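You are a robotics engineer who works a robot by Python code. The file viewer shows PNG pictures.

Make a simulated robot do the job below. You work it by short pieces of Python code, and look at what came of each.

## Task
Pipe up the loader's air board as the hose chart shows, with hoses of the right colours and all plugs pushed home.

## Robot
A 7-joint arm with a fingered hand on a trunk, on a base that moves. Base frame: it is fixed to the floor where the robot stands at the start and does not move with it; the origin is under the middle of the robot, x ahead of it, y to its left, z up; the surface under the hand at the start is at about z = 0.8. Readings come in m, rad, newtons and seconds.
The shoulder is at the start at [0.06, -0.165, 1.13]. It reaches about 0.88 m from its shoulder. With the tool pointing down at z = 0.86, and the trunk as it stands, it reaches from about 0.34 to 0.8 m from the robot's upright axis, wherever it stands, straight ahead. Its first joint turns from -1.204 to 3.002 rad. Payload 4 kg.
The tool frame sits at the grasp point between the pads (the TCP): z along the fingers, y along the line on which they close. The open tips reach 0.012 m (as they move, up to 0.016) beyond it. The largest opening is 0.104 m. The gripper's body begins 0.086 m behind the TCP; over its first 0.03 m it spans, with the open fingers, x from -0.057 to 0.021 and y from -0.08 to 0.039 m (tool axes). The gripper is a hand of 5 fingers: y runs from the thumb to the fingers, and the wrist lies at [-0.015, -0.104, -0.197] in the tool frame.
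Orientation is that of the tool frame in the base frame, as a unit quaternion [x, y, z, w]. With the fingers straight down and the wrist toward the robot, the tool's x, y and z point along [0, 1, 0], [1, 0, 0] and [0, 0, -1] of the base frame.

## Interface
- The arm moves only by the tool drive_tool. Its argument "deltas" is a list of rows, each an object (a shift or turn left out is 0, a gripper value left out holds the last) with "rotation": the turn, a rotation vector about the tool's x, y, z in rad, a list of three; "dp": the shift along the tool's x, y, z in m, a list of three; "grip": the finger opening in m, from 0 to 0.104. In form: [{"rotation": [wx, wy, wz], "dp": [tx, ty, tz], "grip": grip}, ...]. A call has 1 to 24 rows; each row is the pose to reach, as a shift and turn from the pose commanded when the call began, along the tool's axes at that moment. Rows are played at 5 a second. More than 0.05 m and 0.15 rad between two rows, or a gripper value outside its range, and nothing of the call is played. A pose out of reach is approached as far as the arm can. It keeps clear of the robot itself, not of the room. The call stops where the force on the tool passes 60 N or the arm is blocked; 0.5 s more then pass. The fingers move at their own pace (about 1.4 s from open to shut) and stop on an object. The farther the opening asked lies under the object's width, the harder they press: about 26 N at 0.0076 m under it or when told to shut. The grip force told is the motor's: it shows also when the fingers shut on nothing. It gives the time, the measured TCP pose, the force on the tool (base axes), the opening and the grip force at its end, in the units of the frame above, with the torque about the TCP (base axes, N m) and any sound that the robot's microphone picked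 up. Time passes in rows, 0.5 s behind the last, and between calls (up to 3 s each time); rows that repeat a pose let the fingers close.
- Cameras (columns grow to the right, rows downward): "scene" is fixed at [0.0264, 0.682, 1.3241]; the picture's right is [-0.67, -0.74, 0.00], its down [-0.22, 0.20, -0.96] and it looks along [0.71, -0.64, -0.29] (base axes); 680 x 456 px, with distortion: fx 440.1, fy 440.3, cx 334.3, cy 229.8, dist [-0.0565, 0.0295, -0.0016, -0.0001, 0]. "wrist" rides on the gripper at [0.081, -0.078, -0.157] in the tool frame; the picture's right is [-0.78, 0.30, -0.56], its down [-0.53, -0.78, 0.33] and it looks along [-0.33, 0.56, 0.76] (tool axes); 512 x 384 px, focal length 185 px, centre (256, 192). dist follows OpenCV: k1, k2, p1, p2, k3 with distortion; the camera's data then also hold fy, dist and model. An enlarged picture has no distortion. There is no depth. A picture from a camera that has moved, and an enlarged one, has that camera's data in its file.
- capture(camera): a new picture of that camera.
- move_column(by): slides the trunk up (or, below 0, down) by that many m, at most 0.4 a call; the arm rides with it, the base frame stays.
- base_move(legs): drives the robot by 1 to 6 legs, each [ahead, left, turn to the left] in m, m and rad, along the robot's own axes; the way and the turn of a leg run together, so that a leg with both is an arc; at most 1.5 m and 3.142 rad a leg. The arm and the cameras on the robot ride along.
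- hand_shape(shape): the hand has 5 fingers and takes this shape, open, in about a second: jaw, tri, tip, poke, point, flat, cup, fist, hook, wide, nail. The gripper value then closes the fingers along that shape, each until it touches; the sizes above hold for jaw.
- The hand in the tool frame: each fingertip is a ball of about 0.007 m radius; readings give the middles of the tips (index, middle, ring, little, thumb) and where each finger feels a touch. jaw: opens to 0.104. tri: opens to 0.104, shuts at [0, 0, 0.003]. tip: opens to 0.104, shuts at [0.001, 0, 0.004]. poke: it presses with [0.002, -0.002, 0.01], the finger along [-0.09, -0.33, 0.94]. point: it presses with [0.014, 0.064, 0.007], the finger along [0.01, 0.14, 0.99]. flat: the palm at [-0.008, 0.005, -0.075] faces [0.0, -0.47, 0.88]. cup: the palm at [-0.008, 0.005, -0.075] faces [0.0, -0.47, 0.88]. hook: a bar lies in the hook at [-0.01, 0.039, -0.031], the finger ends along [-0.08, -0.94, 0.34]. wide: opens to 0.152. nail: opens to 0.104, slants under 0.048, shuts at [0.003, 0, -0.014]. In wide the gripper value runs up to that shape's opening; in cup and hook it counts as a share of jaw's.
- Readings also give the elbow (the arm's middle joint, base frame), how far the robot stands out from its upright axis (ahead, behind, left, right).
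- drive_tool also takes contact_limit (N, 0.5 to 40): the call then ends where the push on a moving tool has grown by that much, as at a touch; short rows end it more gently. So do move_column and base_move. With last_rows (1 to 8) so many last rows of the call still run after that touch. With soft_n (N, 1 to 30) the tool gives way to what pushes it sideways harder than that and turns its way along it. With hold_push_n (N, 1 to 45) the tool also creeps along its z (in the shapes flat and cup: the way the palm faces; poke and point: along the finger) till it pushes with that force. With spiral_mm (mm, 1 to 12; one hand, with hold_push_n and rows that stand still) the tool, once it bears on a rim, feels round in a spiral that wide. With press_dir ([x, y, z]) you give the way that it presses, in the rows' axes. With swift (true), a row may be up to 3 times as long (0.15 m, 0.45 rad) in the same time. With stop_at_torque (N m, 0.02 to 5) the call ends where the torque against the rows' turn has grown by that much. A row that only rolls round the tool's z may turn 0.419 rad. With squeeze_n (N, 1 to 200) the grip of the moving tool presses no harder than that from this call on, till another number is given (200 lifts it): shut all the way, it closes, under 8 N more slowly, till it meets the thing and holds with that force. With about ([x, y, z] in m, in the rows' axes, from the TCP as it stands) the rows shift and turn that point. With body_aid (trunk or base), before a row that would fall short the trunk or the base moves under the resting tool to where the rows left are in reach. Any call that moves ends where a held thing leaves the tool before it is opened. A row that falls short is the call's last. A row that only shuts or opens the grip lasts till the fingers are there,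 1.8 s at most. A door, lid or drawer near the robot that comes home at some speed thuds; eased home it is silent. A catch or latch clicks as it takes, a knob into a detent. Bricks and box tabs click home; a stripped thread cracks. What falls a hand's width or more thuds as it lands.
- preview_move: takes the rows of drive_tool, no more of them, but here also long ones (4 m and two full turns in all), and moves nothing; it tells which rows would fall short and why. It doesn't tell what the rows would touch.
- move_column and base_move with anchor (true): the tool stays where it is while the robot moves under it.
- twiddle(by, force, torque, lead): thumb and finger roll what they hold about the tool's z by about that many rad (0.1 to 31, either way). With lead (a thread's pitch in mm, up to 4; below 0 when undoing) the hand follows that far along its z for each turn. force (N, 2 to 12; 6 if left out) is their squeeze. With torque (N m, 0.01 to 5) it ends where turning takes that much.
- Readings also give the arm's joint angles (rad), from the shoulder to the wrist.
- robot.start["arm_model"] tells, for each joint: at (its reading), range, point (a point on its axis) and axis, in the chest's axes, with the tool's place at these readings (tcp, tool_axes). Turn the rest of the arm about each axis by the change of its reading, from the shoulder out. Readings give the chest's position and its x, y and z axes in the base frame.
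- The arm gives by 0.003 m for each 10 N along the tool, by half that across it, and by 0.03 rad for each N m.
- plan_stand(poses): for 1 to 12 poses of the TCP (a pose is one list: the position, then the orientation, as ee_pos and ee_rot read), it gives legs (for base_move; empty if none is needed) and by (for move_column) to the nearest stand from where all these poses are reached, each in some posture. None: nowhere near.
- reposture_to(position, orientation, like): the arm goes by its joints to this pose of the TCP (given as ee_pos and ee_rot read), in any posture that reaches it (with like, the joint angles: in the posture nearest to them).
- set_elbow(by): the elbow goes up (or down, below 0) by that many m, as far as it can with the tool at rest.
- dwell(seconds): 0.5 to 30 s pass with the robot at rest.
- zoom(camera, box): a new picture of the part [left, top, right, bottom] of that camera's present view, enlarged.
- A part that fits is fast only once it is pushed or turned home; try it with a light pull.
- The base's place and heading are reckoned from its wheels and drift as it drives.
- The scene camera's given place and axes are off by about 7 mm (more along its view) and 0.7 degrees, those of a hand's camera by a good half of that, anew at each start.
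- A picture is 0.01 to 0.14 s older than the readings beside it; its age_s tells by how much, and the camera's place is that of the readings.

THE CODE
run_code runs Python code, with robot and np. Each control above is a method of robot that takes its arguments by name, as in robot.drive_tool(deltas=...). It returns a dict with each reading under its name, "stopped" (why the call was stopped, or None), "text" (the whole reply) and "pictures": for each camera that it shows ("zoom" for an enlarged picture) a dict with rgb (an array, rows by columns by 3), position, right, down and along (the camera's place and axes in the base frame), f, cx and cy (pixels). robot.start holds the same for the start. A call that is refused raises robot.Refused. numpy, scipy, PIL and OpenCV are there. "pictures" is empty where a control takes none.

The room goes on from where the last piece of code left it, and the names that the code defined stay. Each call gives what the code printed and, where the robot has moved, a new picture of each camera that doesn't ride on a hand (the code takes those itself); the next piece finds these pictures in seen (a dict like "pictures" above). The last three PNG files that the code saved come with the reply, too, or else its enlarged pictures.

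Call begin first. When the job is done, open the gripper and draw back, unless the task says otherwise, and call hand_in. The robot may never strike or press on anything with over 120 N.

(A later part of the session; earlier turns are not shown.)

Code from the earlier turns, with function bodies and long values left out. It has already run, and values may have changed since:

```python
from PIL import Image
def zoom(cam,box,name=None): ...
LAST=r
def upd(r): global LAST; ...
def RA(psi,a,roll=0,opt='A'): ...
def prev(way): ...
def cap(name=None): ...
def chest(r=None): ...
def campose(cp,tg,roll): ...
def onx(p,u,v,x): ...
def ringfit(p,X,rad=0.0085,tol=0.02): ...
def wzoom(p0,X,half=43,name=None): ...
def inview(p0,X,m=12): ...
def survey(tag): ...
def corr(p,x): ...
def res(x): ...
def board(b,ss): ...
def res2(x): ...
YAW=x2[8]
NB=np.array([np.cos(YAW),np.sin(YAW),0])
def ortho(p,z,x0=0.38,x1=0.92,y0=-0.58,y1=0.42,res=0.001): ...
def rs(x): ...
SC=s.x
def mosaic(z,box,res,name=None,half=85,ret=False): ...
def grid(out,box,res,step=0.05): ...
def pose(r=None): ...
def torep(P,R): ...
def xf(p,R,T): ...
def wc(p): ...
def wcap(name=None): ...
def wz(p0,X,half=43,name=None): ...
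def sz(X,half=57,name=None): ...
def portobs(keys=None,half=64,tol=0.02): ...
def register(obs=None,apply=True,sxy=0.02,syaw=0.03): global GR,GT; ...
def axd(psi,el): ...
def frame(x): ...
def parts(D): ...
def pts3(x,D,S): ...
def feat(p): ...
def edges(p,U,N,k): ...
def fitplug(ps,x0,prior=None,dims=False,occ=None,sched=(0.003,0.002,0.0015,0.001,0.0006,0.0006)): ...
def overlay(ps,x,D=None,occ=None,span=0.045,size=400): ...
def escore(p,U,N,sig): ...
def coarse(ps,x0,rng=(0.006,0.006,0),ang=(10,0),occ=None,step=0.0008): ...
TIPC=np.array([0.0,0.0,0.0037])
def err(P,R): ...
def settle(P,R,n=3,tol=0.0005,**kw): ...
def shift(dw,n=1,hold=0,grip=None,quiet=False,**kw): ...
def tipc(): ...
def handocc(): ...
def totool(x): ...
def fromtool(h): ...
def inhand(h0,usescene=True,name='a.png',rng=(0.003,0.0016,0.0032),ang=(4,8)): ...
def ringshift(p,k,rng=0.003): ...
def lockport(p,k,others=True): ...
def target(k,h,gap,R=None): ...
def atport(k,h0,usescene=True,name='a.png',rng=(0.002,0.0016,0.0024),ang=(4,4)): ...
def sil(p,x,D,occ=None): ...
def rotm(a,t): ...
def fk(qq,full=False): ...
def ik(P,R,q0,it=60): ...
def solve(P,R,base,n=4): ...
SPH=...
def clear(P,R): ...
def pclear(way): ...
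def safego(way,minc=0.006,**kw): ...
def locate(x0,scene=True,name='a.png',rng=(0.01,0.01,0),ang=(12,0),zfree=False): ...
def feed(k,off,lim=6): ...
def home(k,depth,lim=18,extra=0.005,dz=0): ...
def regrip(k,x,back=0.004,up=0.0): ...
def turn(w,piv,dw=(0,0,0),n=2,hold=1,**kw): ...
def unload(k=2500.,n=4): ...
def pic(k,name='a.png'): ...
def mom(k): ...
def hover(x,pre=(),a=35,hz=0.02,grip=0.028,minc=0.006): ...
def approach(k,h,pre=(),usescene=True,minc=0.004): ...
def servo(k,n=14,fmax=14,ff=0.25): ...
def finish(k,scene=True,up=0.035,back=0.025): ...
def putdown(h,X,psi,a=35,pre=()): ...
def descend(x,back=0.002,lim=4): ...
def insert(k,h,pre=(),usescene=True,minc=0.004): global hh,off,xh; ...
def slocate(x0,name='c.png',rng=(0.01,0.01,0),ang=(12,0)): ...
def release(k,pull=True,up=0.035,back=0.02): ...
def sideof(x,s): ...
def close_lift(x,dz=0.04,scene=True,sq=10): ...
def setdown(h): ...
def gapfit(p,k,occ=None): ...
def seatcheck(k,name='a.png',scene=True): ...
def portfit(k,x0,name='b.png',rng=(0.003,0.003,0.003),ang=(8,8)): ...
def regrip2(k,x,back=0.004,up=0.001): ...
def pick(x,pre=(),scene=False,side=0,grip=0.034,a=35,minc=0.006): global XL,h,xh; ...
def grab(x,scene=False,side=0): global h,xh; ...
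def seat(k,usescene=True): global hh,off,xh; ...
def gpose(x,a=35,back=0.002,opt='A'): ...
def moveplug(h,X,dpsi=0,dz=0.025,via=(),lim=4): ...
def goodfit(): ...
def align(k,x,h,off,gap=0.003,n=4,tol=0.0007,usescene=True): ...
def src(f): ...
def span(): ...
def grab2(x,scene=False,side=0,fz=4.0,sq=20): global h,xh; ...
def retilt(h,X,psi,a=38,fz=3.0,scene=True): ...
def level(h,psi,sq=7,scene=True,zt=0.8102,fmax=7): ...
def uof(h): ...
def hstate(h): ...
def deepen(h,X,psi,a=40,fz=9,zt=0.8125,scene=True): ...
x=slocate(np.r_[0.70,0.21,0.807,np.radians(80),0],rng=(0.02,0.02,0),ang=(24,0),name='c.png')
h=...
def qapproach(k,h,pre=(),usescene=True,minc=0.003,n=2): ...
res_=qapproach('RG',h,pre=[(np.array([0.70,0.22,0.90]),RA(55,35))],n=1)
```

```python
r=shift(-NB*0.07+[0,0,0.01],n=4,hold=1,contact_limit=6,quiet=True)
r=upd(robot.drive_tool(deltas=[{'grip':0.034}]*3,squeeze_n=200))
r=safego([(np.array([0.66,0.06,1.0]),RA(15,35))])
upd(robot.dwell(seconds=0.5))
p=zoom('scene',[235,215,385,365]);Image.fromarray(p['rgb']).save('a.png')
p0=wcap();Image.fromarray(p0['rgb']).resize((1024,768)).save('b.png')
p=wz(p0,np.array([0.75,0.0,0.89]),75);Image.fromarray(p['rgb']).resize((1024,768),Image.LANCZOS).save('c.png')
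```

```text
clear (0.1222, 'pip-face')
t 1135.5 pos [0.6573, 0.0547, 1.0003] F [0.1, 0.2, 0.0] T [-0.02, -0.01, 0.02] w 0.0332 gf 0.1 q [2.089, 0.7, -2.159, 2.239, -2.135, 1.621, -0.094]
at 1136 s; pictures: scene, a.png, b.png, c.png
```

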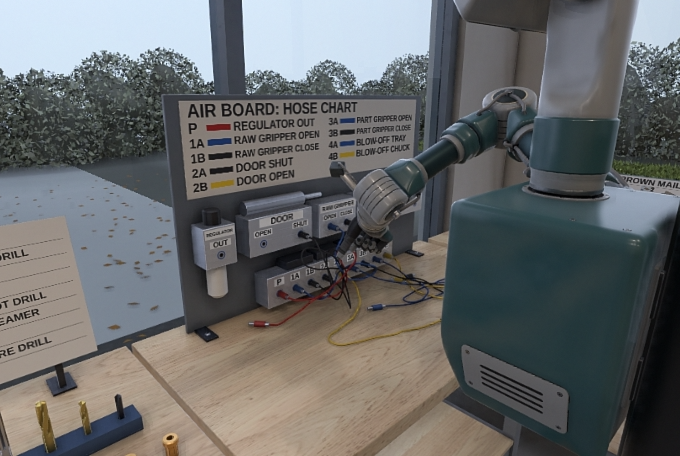

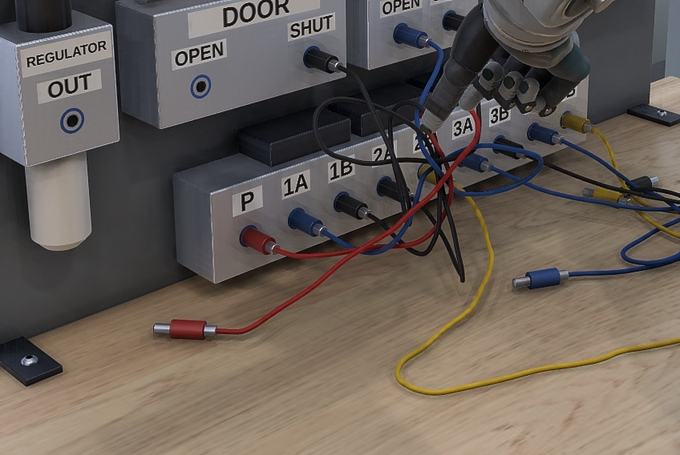

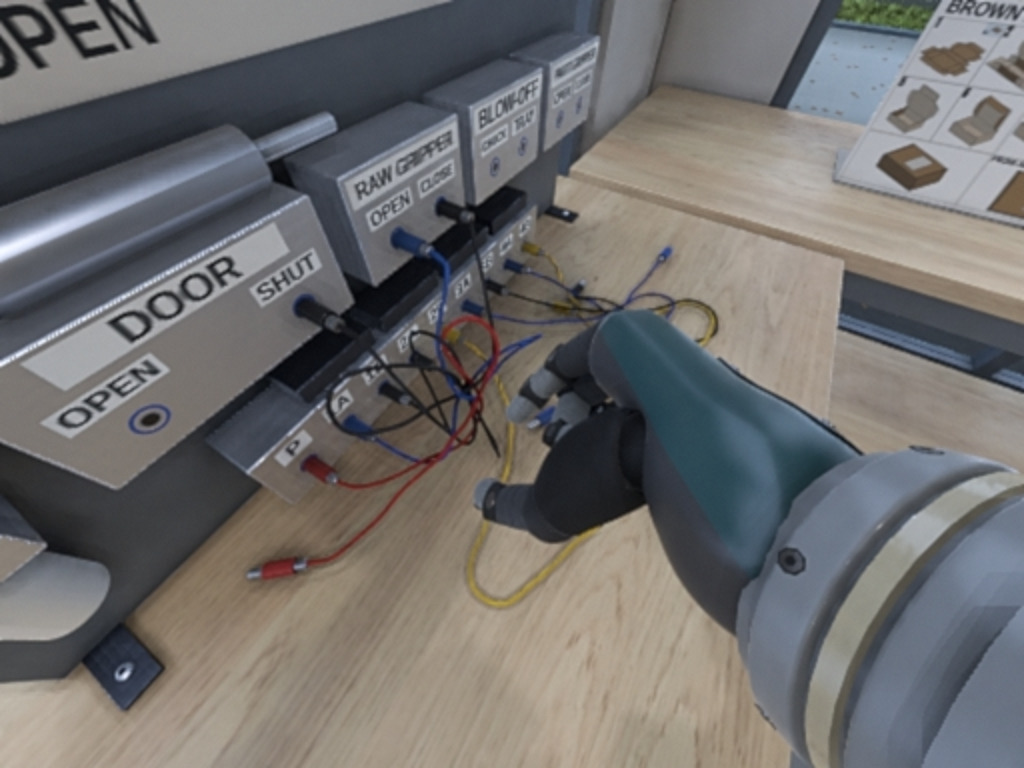

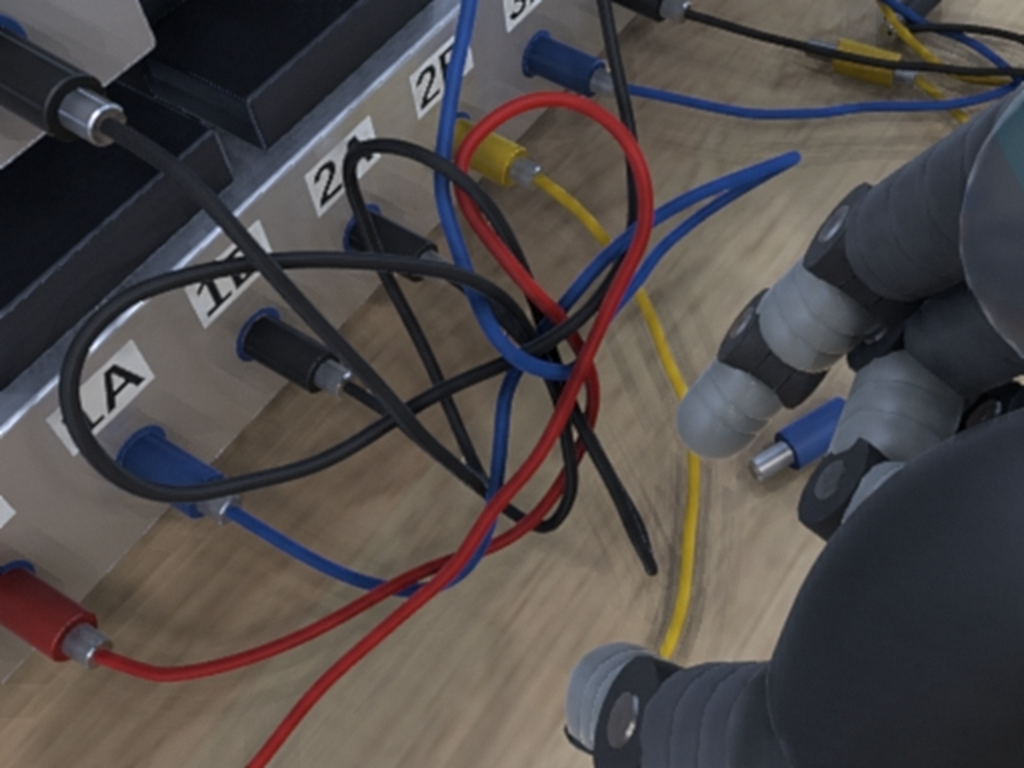

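```python
p=corr(cap('scene'),SC) if False else None
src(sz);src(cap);print(SPH)
x=slocate(np.r_[0.80,0.19,0.807,np.radians(55),0],rng=(0.025,0.025,0),ang=(24,0),name='a.png')
xr=x
for dpsi in [-30,-15,0]:
  for a in [0,10,20,30]:
    xx=np.r_[xr[:3],xr[3]+np.radians(dpsi),0]
    P,R=gpose(xx,a)
    print(dpsi,a,clear(P,R))
```

```text
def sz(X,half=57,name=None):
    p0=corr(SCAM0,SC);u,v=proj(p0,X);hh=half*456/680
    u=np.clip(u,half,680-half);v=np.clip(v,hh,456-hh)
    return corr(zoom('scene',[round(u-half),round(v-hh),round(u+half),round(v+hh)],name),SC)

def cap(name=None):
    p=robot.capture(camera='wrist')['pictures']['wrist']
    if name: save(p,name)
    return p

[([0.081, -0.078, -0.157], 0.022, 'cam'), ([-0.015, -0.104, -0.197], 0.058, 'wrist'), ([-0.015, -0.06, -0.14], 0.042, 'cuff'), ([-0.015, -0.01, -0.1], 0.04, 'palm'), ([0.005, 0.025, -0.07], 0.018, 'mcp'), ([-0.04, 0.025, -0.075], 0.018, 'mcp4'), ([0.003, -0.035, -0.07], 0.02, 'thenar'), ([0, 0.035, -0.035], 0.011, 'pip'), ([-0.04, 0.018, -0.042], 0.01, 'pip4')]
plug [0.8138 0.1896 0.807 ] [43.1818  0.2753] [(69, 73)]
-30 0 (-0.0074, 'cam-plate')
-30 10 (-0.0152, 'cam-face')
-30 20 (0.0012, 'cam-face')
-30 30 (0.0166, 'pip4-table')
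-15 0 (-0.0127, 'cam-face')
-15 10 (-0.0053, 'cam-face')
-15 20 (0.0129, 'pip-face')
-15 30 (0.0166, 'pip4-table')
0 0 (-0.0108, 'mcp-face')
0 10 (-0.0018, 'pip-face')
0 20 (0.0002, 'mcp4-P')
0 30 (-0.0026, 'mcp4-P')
at 1136 s; pictures: a.png
```

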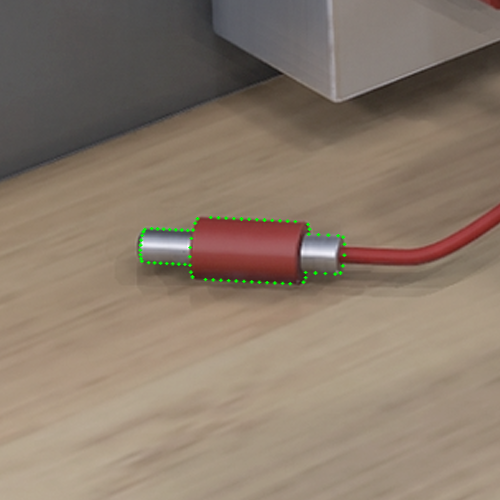

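```python
xx=np.r_[xr[:3],np.radians(26),0]
P,R=gpose(xx,26)
r=safego([(np.array([0.68,0.17,0.98]),RA(20,28)),(P+[-0.06,0.0,0.08],R),(P+[-0.015,0,0.035],R),(P+[0,0,0.02],R)],grip=0.036,contact_limit=8)
if r and not r['stopped']:
    upd(robot.dwell(seconds=0.5))
    x2=locate(xr,scene=False,rng=(0.008,0.008,0),ang=(12,0),name='b.png')
```

```text
clear (0.0177, 'pip-face')
t 1149.1 pos [0.8093, 0.1834, 0.8293] F [0.3, 0.5, -0.3] T [0.0, 0.0, -0.02] w 0.0365 gf 0.0 q [1.59, 0.211, -2.114, 1.368, -2.236, 1.286, -0.417]  
plug [0.8136 0.1888 0.8071] [41.7172 -1.6851] [(53, 53)]
at 1150 s; pictures: scene, b.png
```

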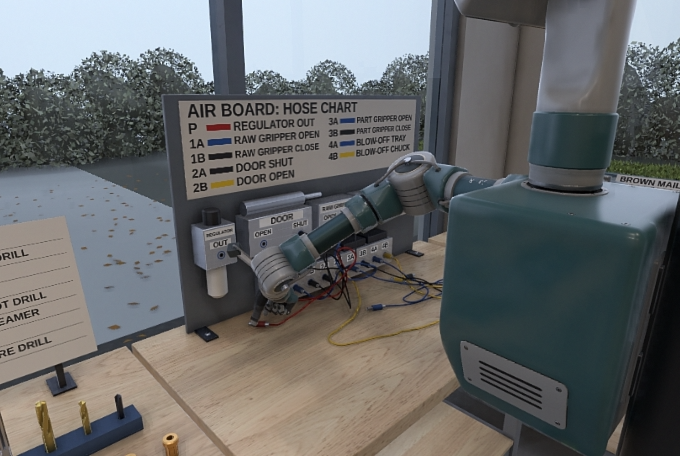

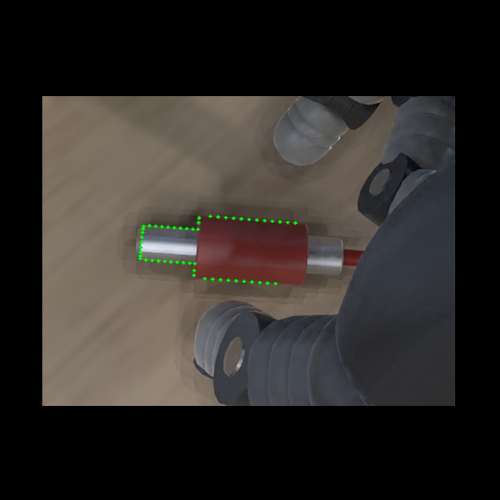

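```python
e=descend(x2)
if abs(e[2])<0.004:
    xh,h=close_lift(np.r_[x2[:3],np.radians(32),0],dz=0.014,scene=False); hstate(h)
    r=moveplug(h,np.array([0.70,0.215]),dpsi=40,dz=0.012)
    if r and not r['stopped']:
        shift([0,0,-0.016],n=8,contact_limit=2,quiet=True)
        shift([0,0,0],n=1,grip=0.034,quiet=True,squeeze_n=200); shift([0,0,0.035],n=3,hold=1,quiet=True)
        x=slocate(np.r_[0.70,0.21,0.807,np.radians(85),0],rng=(0.02,0.02,0),ang=(32,0),name='c.png')
```

```text
tip-target along,left,up [0.2 0.3 2.6] [-0.36, -0.84, 3.07] 0.0364 [None, None, None, None, [-0.0047, -0.0276, 0.0117]]
t 1154.1 pos [0.808, 0.1839, 0.8126] F [-0.51, 0.64, 3.35] T [0.07, 0.02, -0.01] w 0.0083 gf 9.6 q [1.51, 0.216, -2.061, 1.332, -2.309, 1.3, -0.435]  
   > touch: [[0.0009, 0.0056, 0.003], -, -, -, [0.001, -0.0109, 0.0054]]
t 1156.5 pos [0.8092, 0.1833, 0.8239] F [0.3, -1.0, -0.5] T [-0.02, 0.0, 0.01] w 0.0074 gf 4.3 q [1.532, 0.227, -2.054, 1.354, -2.297, 1.316, -0.443]  
   > touch: [[0.0002, 0.0069, 0.0044], -, -, -, [0.002, -0.0088, 0.0053]]
[ 0.0013  0.0108  0.0041  0.0025 -0.0136  0.0041] span 0.02442949037536395
plug [0.8101 0.1903 0.8207] [38.2843 -0.479 ] tool [-0.0011 -0.0023  0.003 ] [ 0.8714 -0.2152  0.4408] ym -0.0014 [(41, 41)]
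offset -0.0004 span 0.0244 gf 4.3 reltilt 26.2 [[0.0002, 0.0069, 0.0044], None, None, None, [0.002, -0.0088, 0.0053]]
clear (0.0254, 'pip-P')
t 1161.4 pos [0.7001, 0.2073, 0.8227] F [-0.7, 0.5, -0.5] T [-0.02, -0.04, -0.02] w 0.0075 gf 4.4 q [1.621, 0.499, -2.183, 1.88, -2.651, 0.995, -0.623]  
   > touch: [[0.0002, 0.007, 0.0038], -, -, -, [0.0018, -0.0075, 0.0046]]
t 1163.3 pos [0.6997, 0.2082, 0.8132] F [1.1, -0.3, -0.7] T [-0.01, 0.05, 0.04] w 0.0074 gf 5.3 q [1.595, 0.492, -2.183, 1.864, -2.676, 0.995, -0.613] STOP stopped in row 7: the force on the tool changed by as much as was asked; the commanded pose now lies on the row's line, as far along as the tool got
   > touch: [[0.0008, 0.006, 0.0041], -, -, -, [0.0014, -0.0097, 0.0048]]
   > stopped in row 7: the force on the tool changed by as much as was asked; the commanded pose now lies on the row's line, as far along as the tool got
plug [0.7022 0.2156 0.807 ] [84.7667  0.135 ] [(66, 75)]
at 1166 s; pictures: scene, a.png, c.png
```

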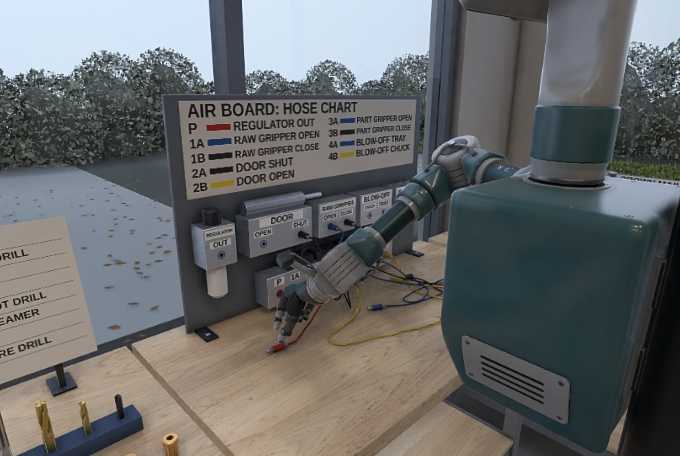

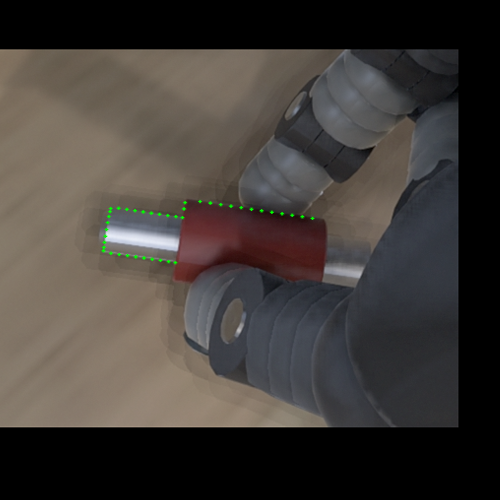

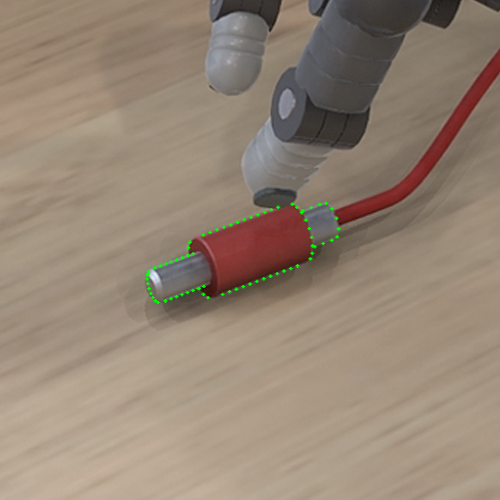

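```python
xr=x
shift([0,0,0.03],n=2,hold=0,quiet=True)
r=upd(robot.hand_shape(shape='nail'))
for g in [0.048,0.034,0.024,0.014]:
    r=upd(robot.drive_tool(deltas=[{'grip':g}]*4,squeeze_n=200));print(g,r['gripper_width'],np.array(r['fingertips']).round(4).tolist())
p=sz(tipc()+[0,0,0.01],57,name='a.png')
p0=wcap();p=wz(p0,tipc(),60,name='b.png')
```

```text
0.048 0.0472 [[0.0013, 0.0292, -0.014], [-0.0086, -0.0043, -0.0476], [-0.0248, -0.0073, -0.0567], [-0.0363, -0.0082, -0.0624], [0.0017, -0.0307, -0.015]]
0.034 0.0336 [[0.0018, 0.0235, -0.0142], [-0.0086, -0.0043, -0.0476], [-0.0246, -0.0069, -0.0547], [-0.0363, -0.0082, -0.0624], [0.0011, -0.0245, -0.0141]]
0.024 0.0245 [[0.0023, 0.0193, -0.0135], [-0.0086, -0.0043, -0.0476], [-0.0246, -0.0069, -0.0547], [-0.0362, -0.0082, -0.062], [0.002, -0.0196, -0.0157]]
0.014 0.0138 [[0.0031, 0.0145, -0.0128], [-0.0086, -0.0043, -0.0476], [-0.0246, -0.0069, -0.0547], [-0.0358, -0.007, -0.0618], [0.003, -0.0152, -0.0152]]
at 1175 s; pictures: scene, a.png, b.png
```

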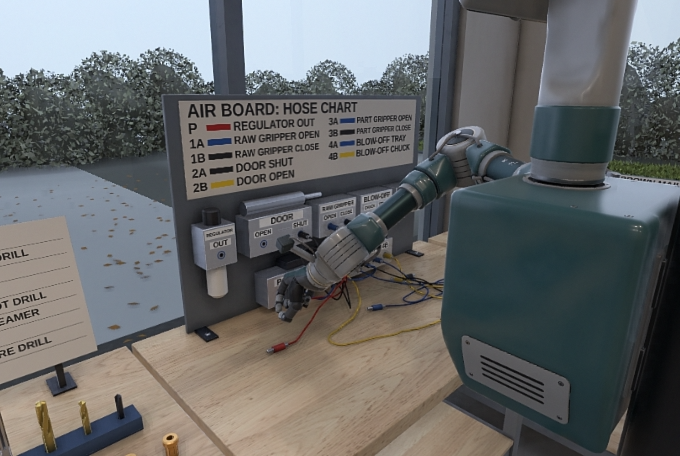

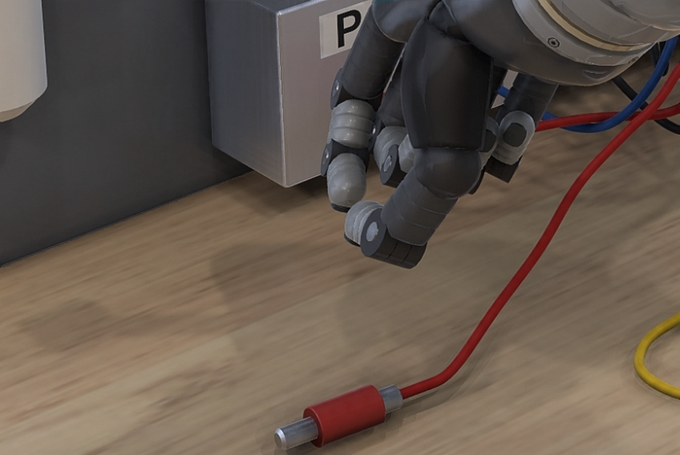

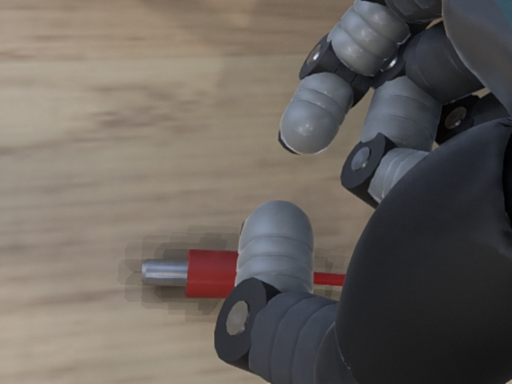

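```python
r=upd(robot.hand_shape(shape='tip'))
r=upd(robot.drive_tool(deltas=[{'grip':0.034}]*3,squeeze_n=200))
P,R=gpose(xr,0)
r=safego([(P+[0,0,0.05],R),(P+[0,0,0.02],R)],grip=0.034)
upd(robot.dwell(seconds=0.5))
x2=locate(xr,scene=False,rng=(0.006,0.006,0),ang=(8,0),name='b.png')
if fitplug.q[0][0]>0.75*fitplug.q[0][1]:
    ok=grab(x2,scene=True);hstate(h)
```

```text
clear (0.0547, 'pip-table')
t 1179.6 pos [0.7021, 0.2082, 0.8316] F [-0.2, 0.2, -0.2] T [-0.04, 0.0, 0.03] w 0.0345 gf 0.0 q [1.765, 0.318, -2.248, 1.765, -2.272, 1.011, -1.241]  
plug [0.7041 0.2141 0.807 ] [84.8736  0.6454] [(67, 69)]
tip-target along,left,up [-0.9 -0.8  1.4] [-0.29, -0.05, 2.24] 0.0348 [[0.0033, 0.0259, 0.0128], None, None, None, [0.0037, -0.0291, 0.0111]]
t 1185.3 pos [0.703, 0.2053, 0.8104] F [0.9, -0.16, 3.17] T [-0.02, -0.07, 0.02] w 0.0117 gf 9.7 q [1.681, 0.337, -2.208, 1.731, -2.337, 1.03, -1.258]  
   > touch: [[0.0019, 0.0072, 0.0057], -, -, -, [0.0004, -0.0092, 0.0026]]
t 1187.9 pos [0.7018, 0.2063, 0.8522] F [-0.7, 0.2, 0.3] T [0.0, 0.03, 0.01] w 0.0108 gf 9.9 q [1.759, 0.363, -2.176, 1.784, -2.255, 1.058, -1.307]  
   > touch: [[0.0012, 0.0059, 0.004], -, -, -, [0.0004, -0.0085, 0.0016]]
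[ 0.0013  0.0101  0.0041  0.0004 -0.014   0.0011] span 0.02430267474991179
plug [0.7035 0.2142 0.8453] [86.4452  0.7407] tool [ 0.0032 -0.0002  0.0069] [ 0.9995 -0.0282 -0.0129] ym -0.002 [(33, 43), (46, 50)]
gf 19.8 u -0.003820774380374241
offset -0.0037 span 0.0226 gf 19.8 reltilt -0.7 [[0.0011, 0.0067, 0.0041], None, None, None, [-0.0003, -0.0084, 0.0019]]
at 1189 s; pictures: scene, b.png, a.png
```

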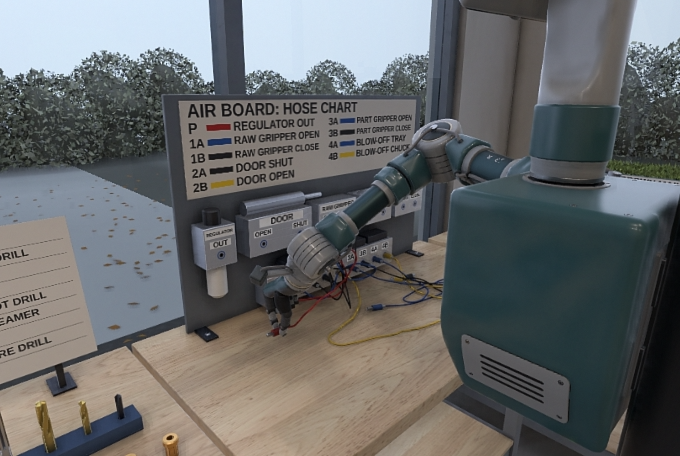

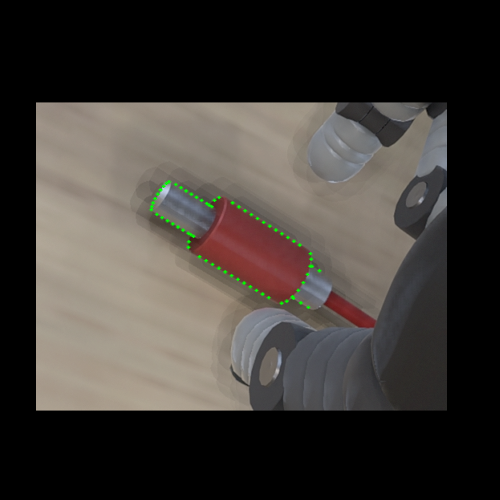

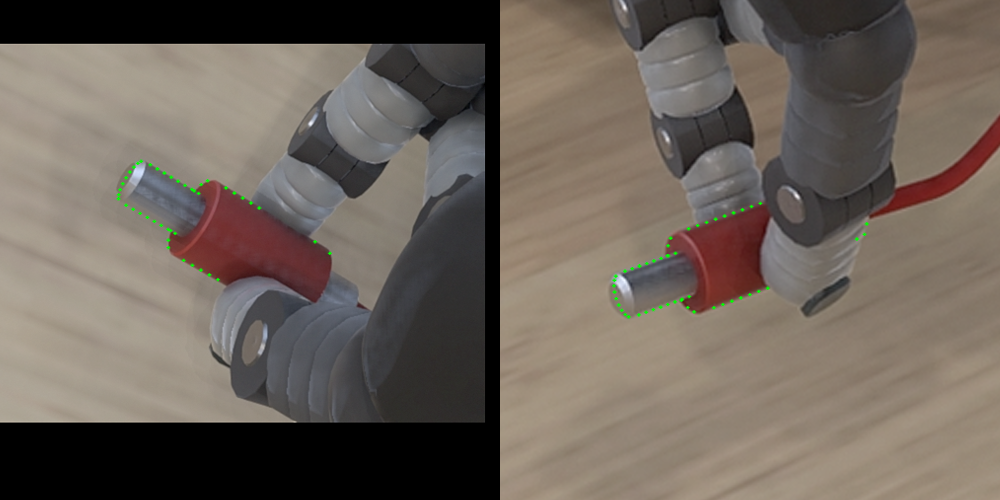

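```python
res_=deepen(h,np.array([0.70,0.21]),82,a=42,fz=12,zt=0.808)
if res_: xh,h=res_
print(np.array(LAST['fingertips'])[[0,4]])
```

```text
clear (0.0272, 'pip4-table')
0.8175 [0.4, 0.6, 1.3] 19.2 [[0.0015, 0.0064, 0.004], None, None, None, [0.0014, -0.0084, 0.0016]] 0.0237
0.817 [-0.1, 0.0, 1.5] 19.0 [[0.0011, 0.0058, 0.0043], None, None, None, [-0.0008, -0.0081, 0.0013]] 0.0235
0.8137 [1.1, 1.5, 2.2] 19.7 [[0.0016, 0.0061, 0.004], None, None, None, [0.0005, -0.008, 0.0021]] 0.0235
0.8132 [1.6, 1.5, 3.7] 19.6 [[0.0011, 0.0066, 0.0037], None, None, None, [0.0005, -0.0082, 0.0023]] 0.0235
0.813 [1.2, 1.6, 4.9] 19.9 [[0.0005, 0.0066, 0.0042], None, None, None, [0.0017, -0.0083, 0.0024]] 0.0235
0.8121 [0.4, 1.4, 6.8] 20.2 [[0.0011, 0.0076, 0.0041], None, None, None, [0.0015, -0.0077, 0.0022]] 0.0223
0.8116 [1.3, 2.4, 9.3] 19.9 [[0.0016, 0.0058, 0.0036], None, None, None, [0.0013, -0.0079, 0.0022]] 0.0223
0.8108 [0.9, 2.8, 8.8] 20.1 [[0.0017, 0.0057, 0.004], None, None, None, [0.0009, -0.0085, 0.0023]] 0.0223
plug [0.7    0.2143 0.8354] [83.9814 36.1637] tool [ 0.0032 -0.0017  0.0056] [ 0.9942 -0.0295  0.1037] ym -0.0013 [(44, 47), (50, 52)]
offset -0.0021 span 0.0229 gf 19.7 reltilt 6.0 [[0.0008, 0.0054, 0.0043], None, None, None, [0.0003, -0.0088, 0.0028]]
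[[ 0.0013  0.0101  0.0041]
 [-0.0007 -0.0126  0.0022]]
at 1198 s; pictures: scene, a.png
```

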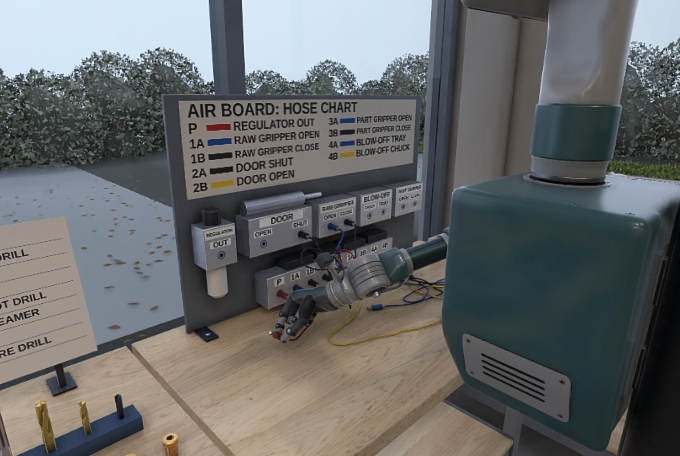

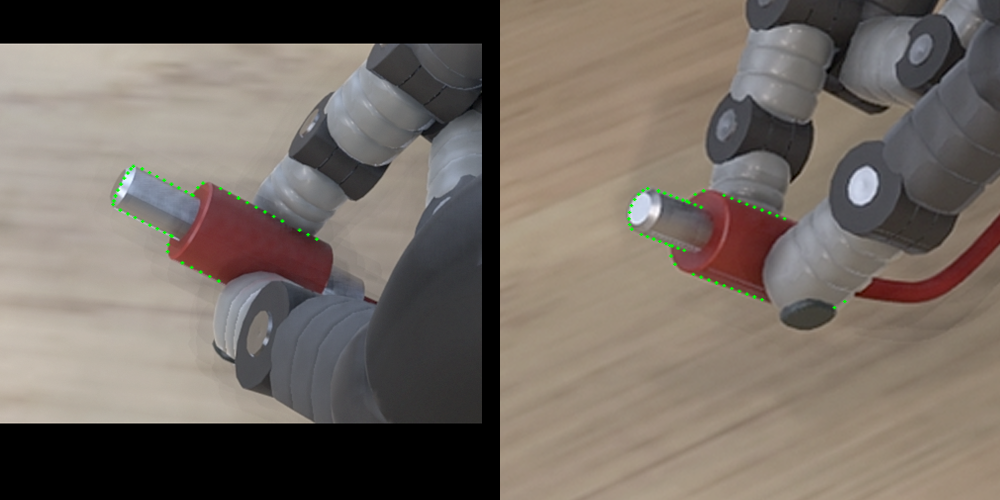

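```python
def dragdeep(h,psi,fz=5,zt=0.8112,scene=True,n=10,fw=0.003):
    pd=axd(np.radians(psi),0)
    shift([0,0,0.818-tipc()[2]],n=3,hold=1,quiet=True)
    for i in range(n):
        F=LAST['ft_force']
        r=shift(pd*fw+[0,0,-0.0014 if F[2]<fz else -0.0003],n=1,hold=1,quiet=True);F=r['ft_force']
        print(np.round(tipc()[2],4),F,r['grip_force'],r.get('touch'),round(span(),4))
        if tipc()[2]<zt or F[2]>12: break
    shift([0,0,0.03],n=4,hold=1,quiet=True)
    d=pose()[1].T@axd(np.radians(psi),np.radians(20))
    xh,h=inhand((h[0],d),usescene=scene,rng=(0.003,0.0016,0.003),ang=(8,20));hstate(h);print(np.array(LAST['fingertips'])[[0,4]].ravel())
    return xh,h
shift(-axd(np.radians(82),0)*0.02,n=2,quiet=True)
xh,h=dragdeep(h,82)
```

```text
0.8162 [-0.2, -0.3, 0.0] 19.8 [[0.0011, 0.0061, 0.0035], None, None, None, [0.0003, -0.008, 0.0014]] 0.0229
0.8145 [-0.3, -0.7, 0.4] 20.2 [[0.0016, 0.0057, 0.0039], None, None, None, [0.0001, -0.0082, 0.0017]] 0.0229
0.8127 [-1.3, -1.0, 1.1] 20.3 [[0.001, 0.0065, 0.0048], None, None, None, [-0.0004, -0.0076, 0.0023]] 0.0229
0.8115 [-0.1, -0.9, 2.0] 19.9 [[0.001, 0.0066, 0.0037], None, None, None, [0.0006, -0.0082, 0.0022]] 0.0229
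0.8109 [-0.1, -1.5, 2.9] 20.1 [[0.0015, 0.0066, 0.0045], None, None, None, [-0.0004, -0.008, 0.0023]] 0.0229
plug [0.6999 0.2115 0.842 ] [85.3187 34.6468] tool [ 0.0037 -0.0018  0.006 ] [ 0.9901 -0.0465  0.1321] ym -0.0013 [(34, 46), (48, 53)]
offset -0.0024 span 0.0229 gf 20.1 reltilt 7.6 [[0.0009, 0.0056, 0.0032], None, None, None, [0.0002, -0.0076, 0.0021]]
[ 0.0013  0.0101  0.0041 -0.0007 -0.0126  0.0022]
at 1205 s; pictures: scene, a.png
```

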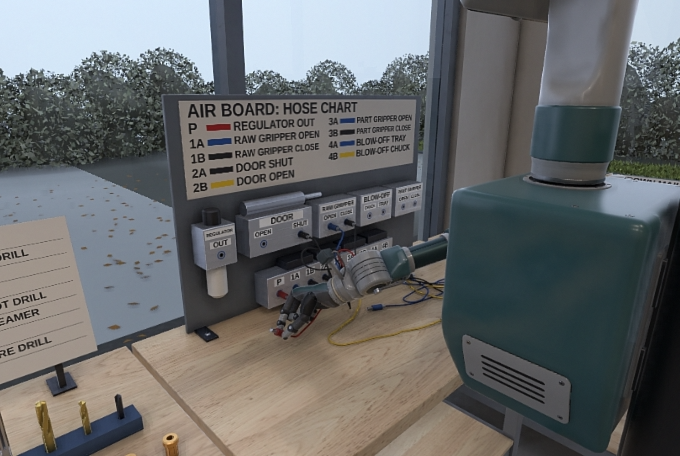

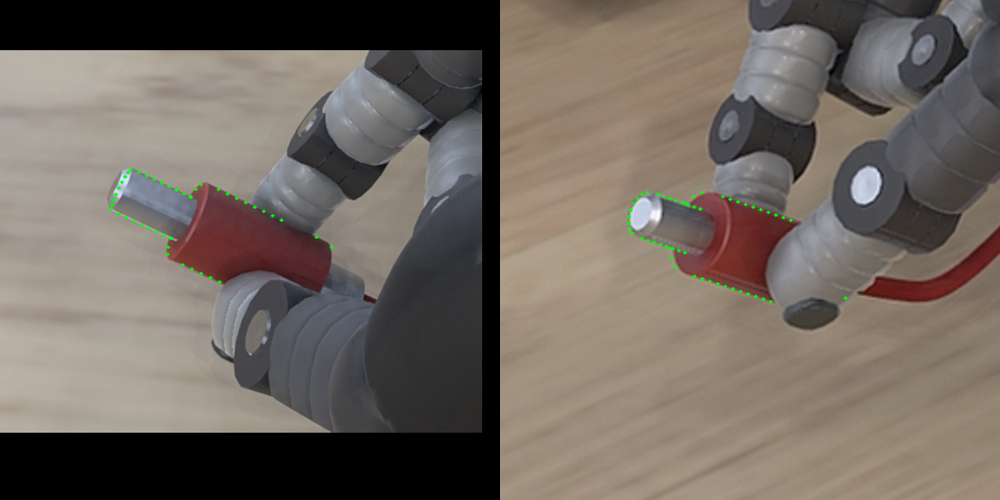

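```python
shift(-axd(np.radians(82),0)*0.025,n=2,quiet=True)
upd(robot.drive_tool(deltas=[{'grip':0.0}]*2,squeeze_n=16))
xh,h=dragdeep(h,82,fz=6.5,zt=0.8075,n=13,fw=0.0025)
```

```text
0.8158 [0.1, 0.4, 0.4] 15.9 [[0.0016, 0.0065, 0.0036], None, None, None, [0.0001, -0.0079, 0.0027]] 0.0223
0.8136 [0.2, 0.1, -0.1] 16.1 [[0.0026, 0.0059, 0.0038], None, None, None, [0.0022, -0.0086, 0.0031]] 0.0235
0.812 [0.2, 0.7, 1.0] 16.0 [[0.0017, 0.0061, 0.0038], None, None, None, [0.0005, -0.0082, 0.0027]] 0.0228
0.8135 [0.1, -1.0, 1.4] 16.3 [[0.0008, 0.0058, 0.0041], None, None, None, [-0.0001, -0.0073, 0.0033]] 0.0224
0.8112 [-1.4, -2.3, 3.9] 16.1 [[0.0012, 0.0061, 0.0042], None, None, None, [-0.0001, -0.0086, 0.0027]] 0.0224
0.8097 [-0.5, -2.0, 3.6] 15.9 [[0.0018, 0.0061, 0.0038], None, None, None, [-0.0002, -0.0077, 0.0034]] 0.0224
0.8109 [-0.3, -2.5, 5.4] 16.2 [[0.0016, 0.0058, 0.0041], None, None, None, [0.0003, -0.0087, 0.0029]] 0.0224
0.8104 [-0.5, -3.9, 6.8] 15.5 [[0.0011, 0.0054, 0.0039], None, None, None, [-0.0011, -0.0088, 0.004]] 0.0224
0.8094 [-0.3, -3.2, 9.6] 16.2 [[0.0007, 0.006, 0.0041], None, None, None, [-0.0012, -0.0099, 0.0038]] 0.0224
0.8099 [-0.6, -2.7, 7.8] 15.9 [[0.0006, 0.0059, 0.0039], None, None, None, [-0.0011, -0.0095, 0.0036]] 0.0224
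0.8088 [-0.2, -2.6, 6.6] 15.9 [[0.0005, 0.0066, 0.0035], None, None, None, [-0.0011, -0.0085, 0.0041]] 0.0224
0.8098 [-1.6, -3.2, 8.0] 16.5 [[0.0009, 0.0061, 0.0039], None, None, None, [-0.0007, -0.0087, 0.0055]] 0.0224
0.8096 [0.1, -3.2, 9.2] 16.3 [[0.0007, 0.0062, 0.0046], None, None, None, [-0.0019, -0.0106, 0.0056]] 0.0224
plug [0.6992 0.2169 0.8351] [87.4239 18.5678] tool [ 0.003  -0.0024  0.0059] [ 0.9128 -0.0909  0.3982] ym -0.0016 [(51, 51), (39, 49)]
offset -0.0011 span 0.0224 gf 16.1 reltilt 23.5 [[0.0008, 0.0058, 0.0047], None, None, None, [-0.0003, -0.0081, 0.0032]]
[ 0.0013  0.0096  0.0042  0.0001 -0.0127  0.0032]
at 1216 s; pictures: scene, a.png
```

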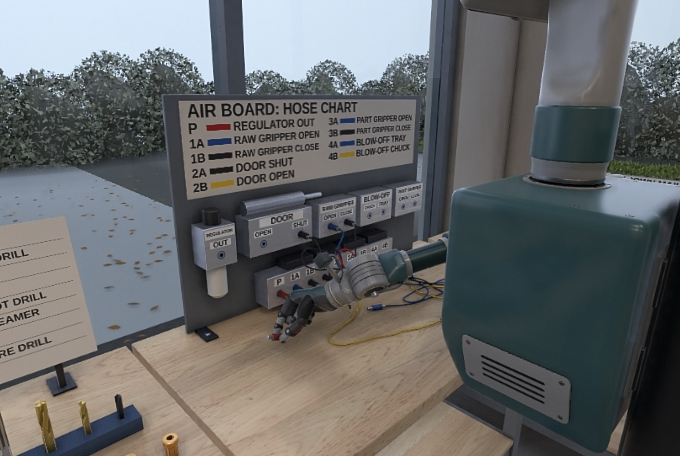

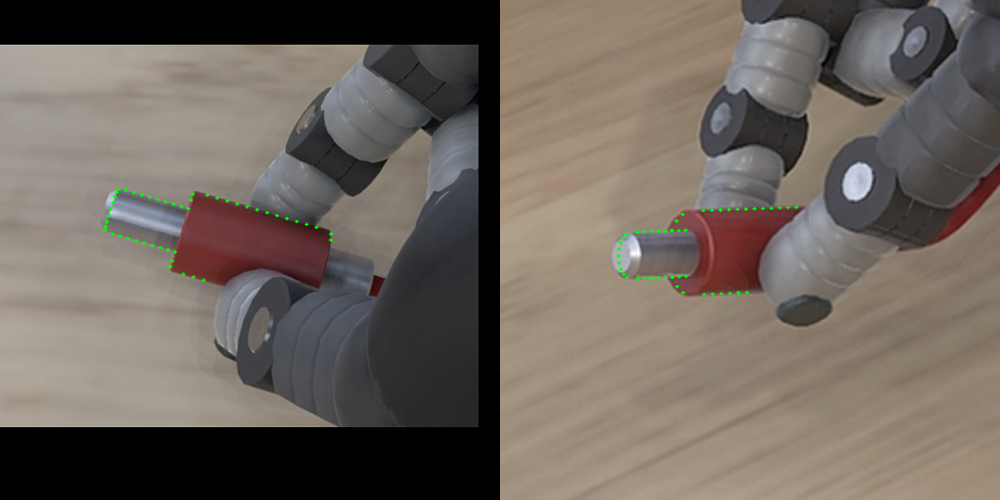

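```python
R=RA(82,47,4);P=np.r_[0.697,0.19,0.832]-R@TIPC
print(clear(P+[0,0,-0.0225],R))
r=safego([(P,R)],minc=0.003,ds=0.015,dr=0.1,quiet=True)
xh,h=dragdeep(h,82,fz=6.5,zt=0.8075,n=11,fw=0.0025)
```

```text
(0.0002, 'pip4-table')
clear (0.0227, 'pip4-table')
0.8175 [-0.1, 0.7, -0.7] 16.4 [[0.0011, 0.0063, 0.004], None, None, None, [0.0, -0.0083, 0.003]] 0.0224
0.8145 [0.4, 0.3, -0.7] 15.9 [[0.0015, 0.0058, 0.0044], None, None, None, [-0.0001, -0.0077, 0.0035]] 0.0224
0.8152 [-0.3, -0.9, 1.1] 15.6 [[0.0009, 0.0056, 0.0045], None, None, None, [0.0002, -0.0081, 0.0031]] 0.0224
0.812 [-0.6, -0.6, -0.5] 16.2 [[0.0013, 0.0057, 0.0035], None, None, None, [0.0005, -0.0085, 0.0027]] 0.0224
0.8108 [-0.3, -0.3, 1.1] 16.0 [[0.0015, 0.0065, 0.0033], None, None, None, [0.0002, -0.0088, 0.0033]] 0.0224
0.8096 [-1.1, -1.9, 1.3] 16.2 [[0.0019, 0.0064, 0.0043], None, None, None, [0.0003, -0.0079, 0.0034]] 0.0224
0.8084 [-0.3, -2.3, 5.2] 15.8 [[0.0011, 0.0055, 0.0031], None, None, None, [0.0005, -0.0079, 0.0031]] 0.0218
0.8084 [-1.0, -2.1, 6.7] 16.0 [[0.0012, 0.0056, 0.0038], None, None, None, [-0.0006, -0.0084, 0.0032]] 0.0218
0.81 [-0.3, -2.1, 5.8] 16.1 [[0.0012, 0.0063, 0.0054], None, None, None, [-0.0006, -0.0083, 0.0034]] 0.0218
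0.8092 [-1.6, -3.1, 7.0] 16.0 [[-0.001, 0.0058, 0.0052], None, None, None, [0.0004, -0.0092, 0.0027]] 0.0235
0.8071 [-1.0, -3.0, 7.5] 16.2 [[-0.0001, 0.0058, 0.0049], None, None, None, [0.0004, -0.0094, 0.0027]] 0.0235
plug [0.6986 0.2218 0.8355] [86.7907 18.7149] tool [ 0.0019 -0.0038  0.0063] [ 0.8732 -0.1006  0.4769] ym -0.0019 [(47, 48), (39, 47)]
offset -0.0019 span 0.0221 gf 16.0 reltilt 28.5 [[0.0008, 0.0049, 0.0045], None, None, None, [0.0001, -0.0083, 0.0022]]
[ 0.0012  0.0091  0.0038  0.0004 -0.013   0.0032]
at 1225 s; pictures: scene, a.png
```

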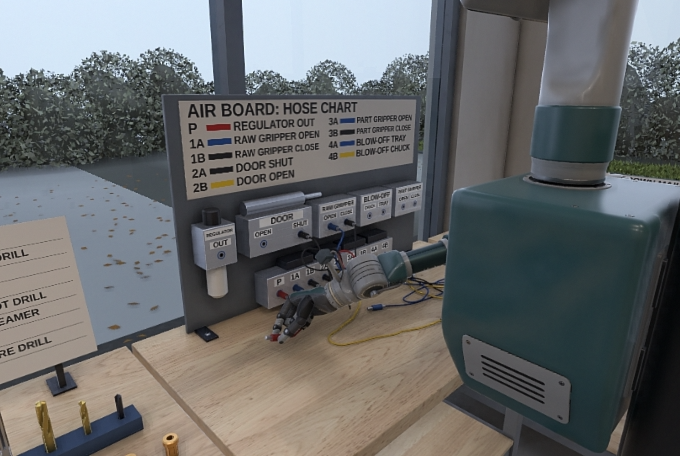

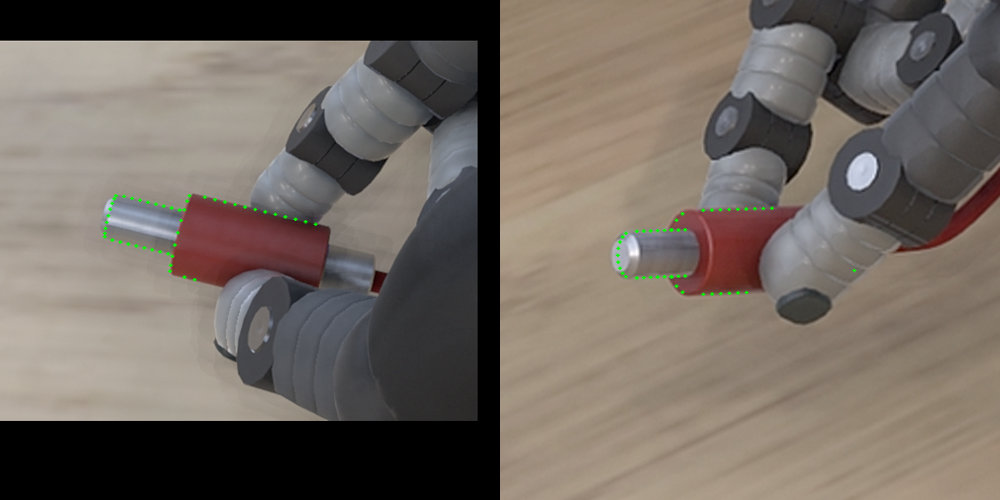

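```python
upd(robot.drive_tool(deltas=[{'grip':0.0}]*2,squeeze_n=22));print(LAST['grip_force'])
def delta():
    t=LAST.get('touch');f=np.array(LAST['fingertips'])
    if not t or t[0] is None or t[4] is None: return None
    return np.round(1000*((np.array(t[0])+np.array(t[4]))/2-(f[0]+f[4])/2),1)
P,R=target('RG',h,0.008,RA(np.degrees(YAW),30))
stages=[(np.array([0.71,0.22,0.88]),RA(50,32)),(np.array([0.74,0.24,0.93]),RA(20,30)),(P-NB*0.035+[0,-0.008,-0.015],R)]
okk=True
for st in stages:
    r=safego([st,st],ds=0.015,dr=0.1,minc=0.003,quiet=True)
    r=shift([0,0,0],n=1,hold=1,quiet=True)
    print(pose()[0],r['mean force'],'gf',r['grip_force'],'delta',delta(),round(span(),4))
    if r['stopped'] or r['grip_force']<18: okk=False;break
xh,h2=inhand(h,usescene=True,ang=(8,8));hstate(h2)
```

```text
22.1
clear (0.0357, 'pip4-table')
[0.7084 0.2192 0.8796] [0.25, -0.18, -0.59] gf 22.0 delta [-0.   0.4  0.1] 0.0224
clear (0.093, 'pip-face')
[0.7407 0.241  0.93  ] [-0.15, 0.38, -0.05] gf 21.7 delta [ 0.4  0.8 -0.2] 0.0224
clear (0.0812, 'thenar-face')
[0.7631 0.2475 0.9784] [0.16, -0.17, -0.38] gf 22.0 delta [-0.8  0.9  0.4] 0.0221
plug [0.7688 0.2492 0.9731] [ 4.3681 -2.0282] tool [ 0.0023 -0.0021  0.0073] [ 0.8499 -0.1515  0.5047] ym -0.0023 [(45, 48), (29, 34)]
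offset -0.0024 span 0.0221 gf 22.0 reltilt 30.3 [[0.0011, 0.0051, 0.004], None, None, None, [-0.0011, -0.0078, 0.0039]]
at 1233 s; pictures: scene, a.png
```

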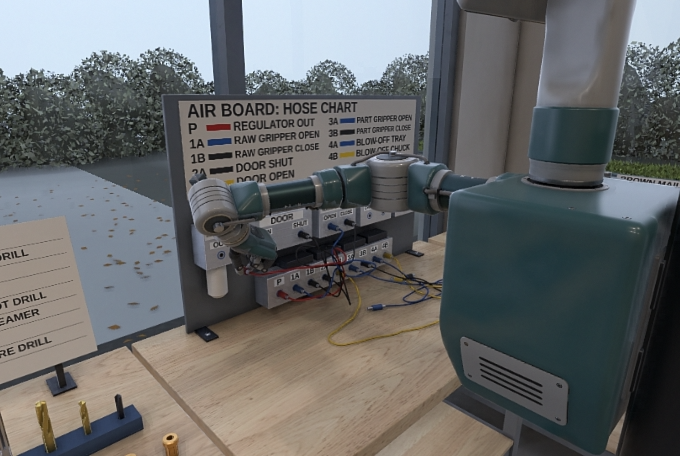

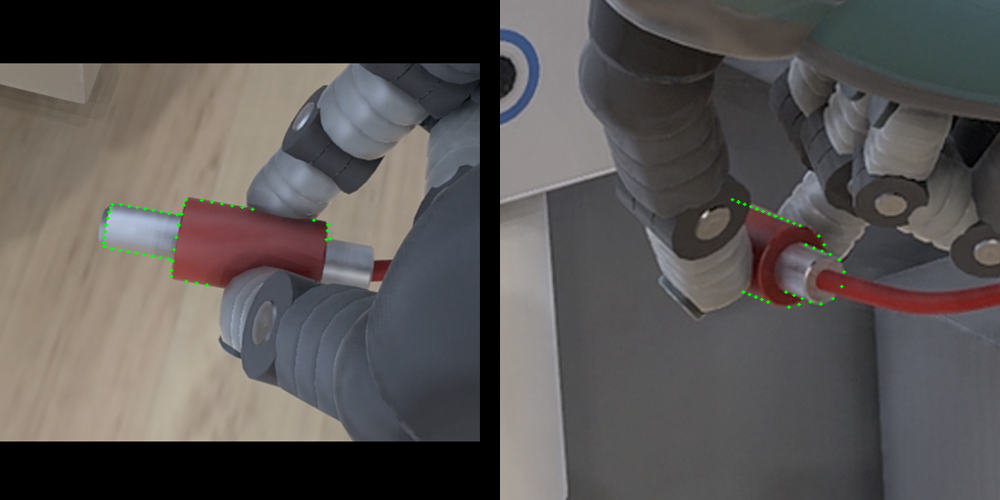

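```python
h=h2
P,R=target('RG',h,0.008,RA(np.degrees(YAW),30))
r=safego([(P-NB*0.015,R),(P,R),(P,R)],ds=0.008,contact_limit=5,minc=0.003)
xh,hh,off=atport('RG',h,True,rng=(0.003,0.0024,0.0024),ang=(4,4),name='c.png');hstate(hh)
xh,hh,off=align('RG',xh,hh,off,gap=0.004,usescene=True,tol=0.001,n=2);hstate(hh);print(delta())
print('clear',clear(*pose()),clear(pose()[0]+NB*(0.0135-off[0]),pose()[1]))
```

```text
clear (0.0473, 'thenar-face')
t 1235.3 pos [0.7983, 0.2544, 0.9971] F [-0.8, -0.4, 0.1] T [0.01, 0.0, 0.03] w 0.0055 gf 22.3 q [1.613, -0.096, -1.669, 0.997, -2.178, 1.957, -0.3]  
   > touch: [[0.0013, 0.0054, 0.0038], -, -, -, [-0.0003, -0.0081, 0.0037]]
  ring [('RG', [0.6, -1.9], 0.25)]
  ring [('RG', [-0.2, 0.4], 0.18), ('DO', [0.2, 0.1], 0.67)]
RG tip (in,left,up) mm [-6.6 -0.5  1. ] yaw,el [-1.8 -2. ] tool [ 0.0022 -0.0023  0.0074] [ 0.8382 -0.1167  0.5327] ym -0.0023 [(41, 45), (30, 34)]
offset -0.0025 span 0.0221 gf 22.3 reltilt 32.2 [[0.0013, 0.0054, 0.0038], None, None, None, [-0.0003, -0.0081, 0.0037]]
  ring [('RG', [0.3, -1.0], 0.32)]
  ring [('RG', [-0.4, 0.5], 0.13), ('DO', [0.1, 0.1], 0.67)]
RG tip (in,left,up) mm [-4.8  1.5  3.5] yaw,el [1.  4.3] tool [ 0.0026 -0.0032  0.0063] [ 0.8705 -0.1398  0.4719] ym -0.0024 [(43, 46), (31, 33)]
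  ring [('RG', [-0.8, -0.6], 0.18)]
  ring [('RG', [-0.3, 0.5], 0.13), ('DO', [0.2, 0.1], 0.67)]
RG tip (in,left,up) mm [-4.2 -0.5  0.6] yaw,el [-0.9  0.4] tool [ 0.0018 -0.0042  0.0069] [ 0.8751 -0.122   0.4682] ym -0.0024 [(47, 49), (33, 34)]
offset -0.003 span 0.0225 gf 21.9 reltilt 27.9 [[0.0011, 0.0049, 0.0037], None, None, None, [0.0007, -0.0087, 0.0034]]
[-0.2  0.6  0.4]
clear (0.0412, 'thenar-face') (0.0234, 'thenar-face')
at 1238 s; pictures: scene, c.png, a.png
```

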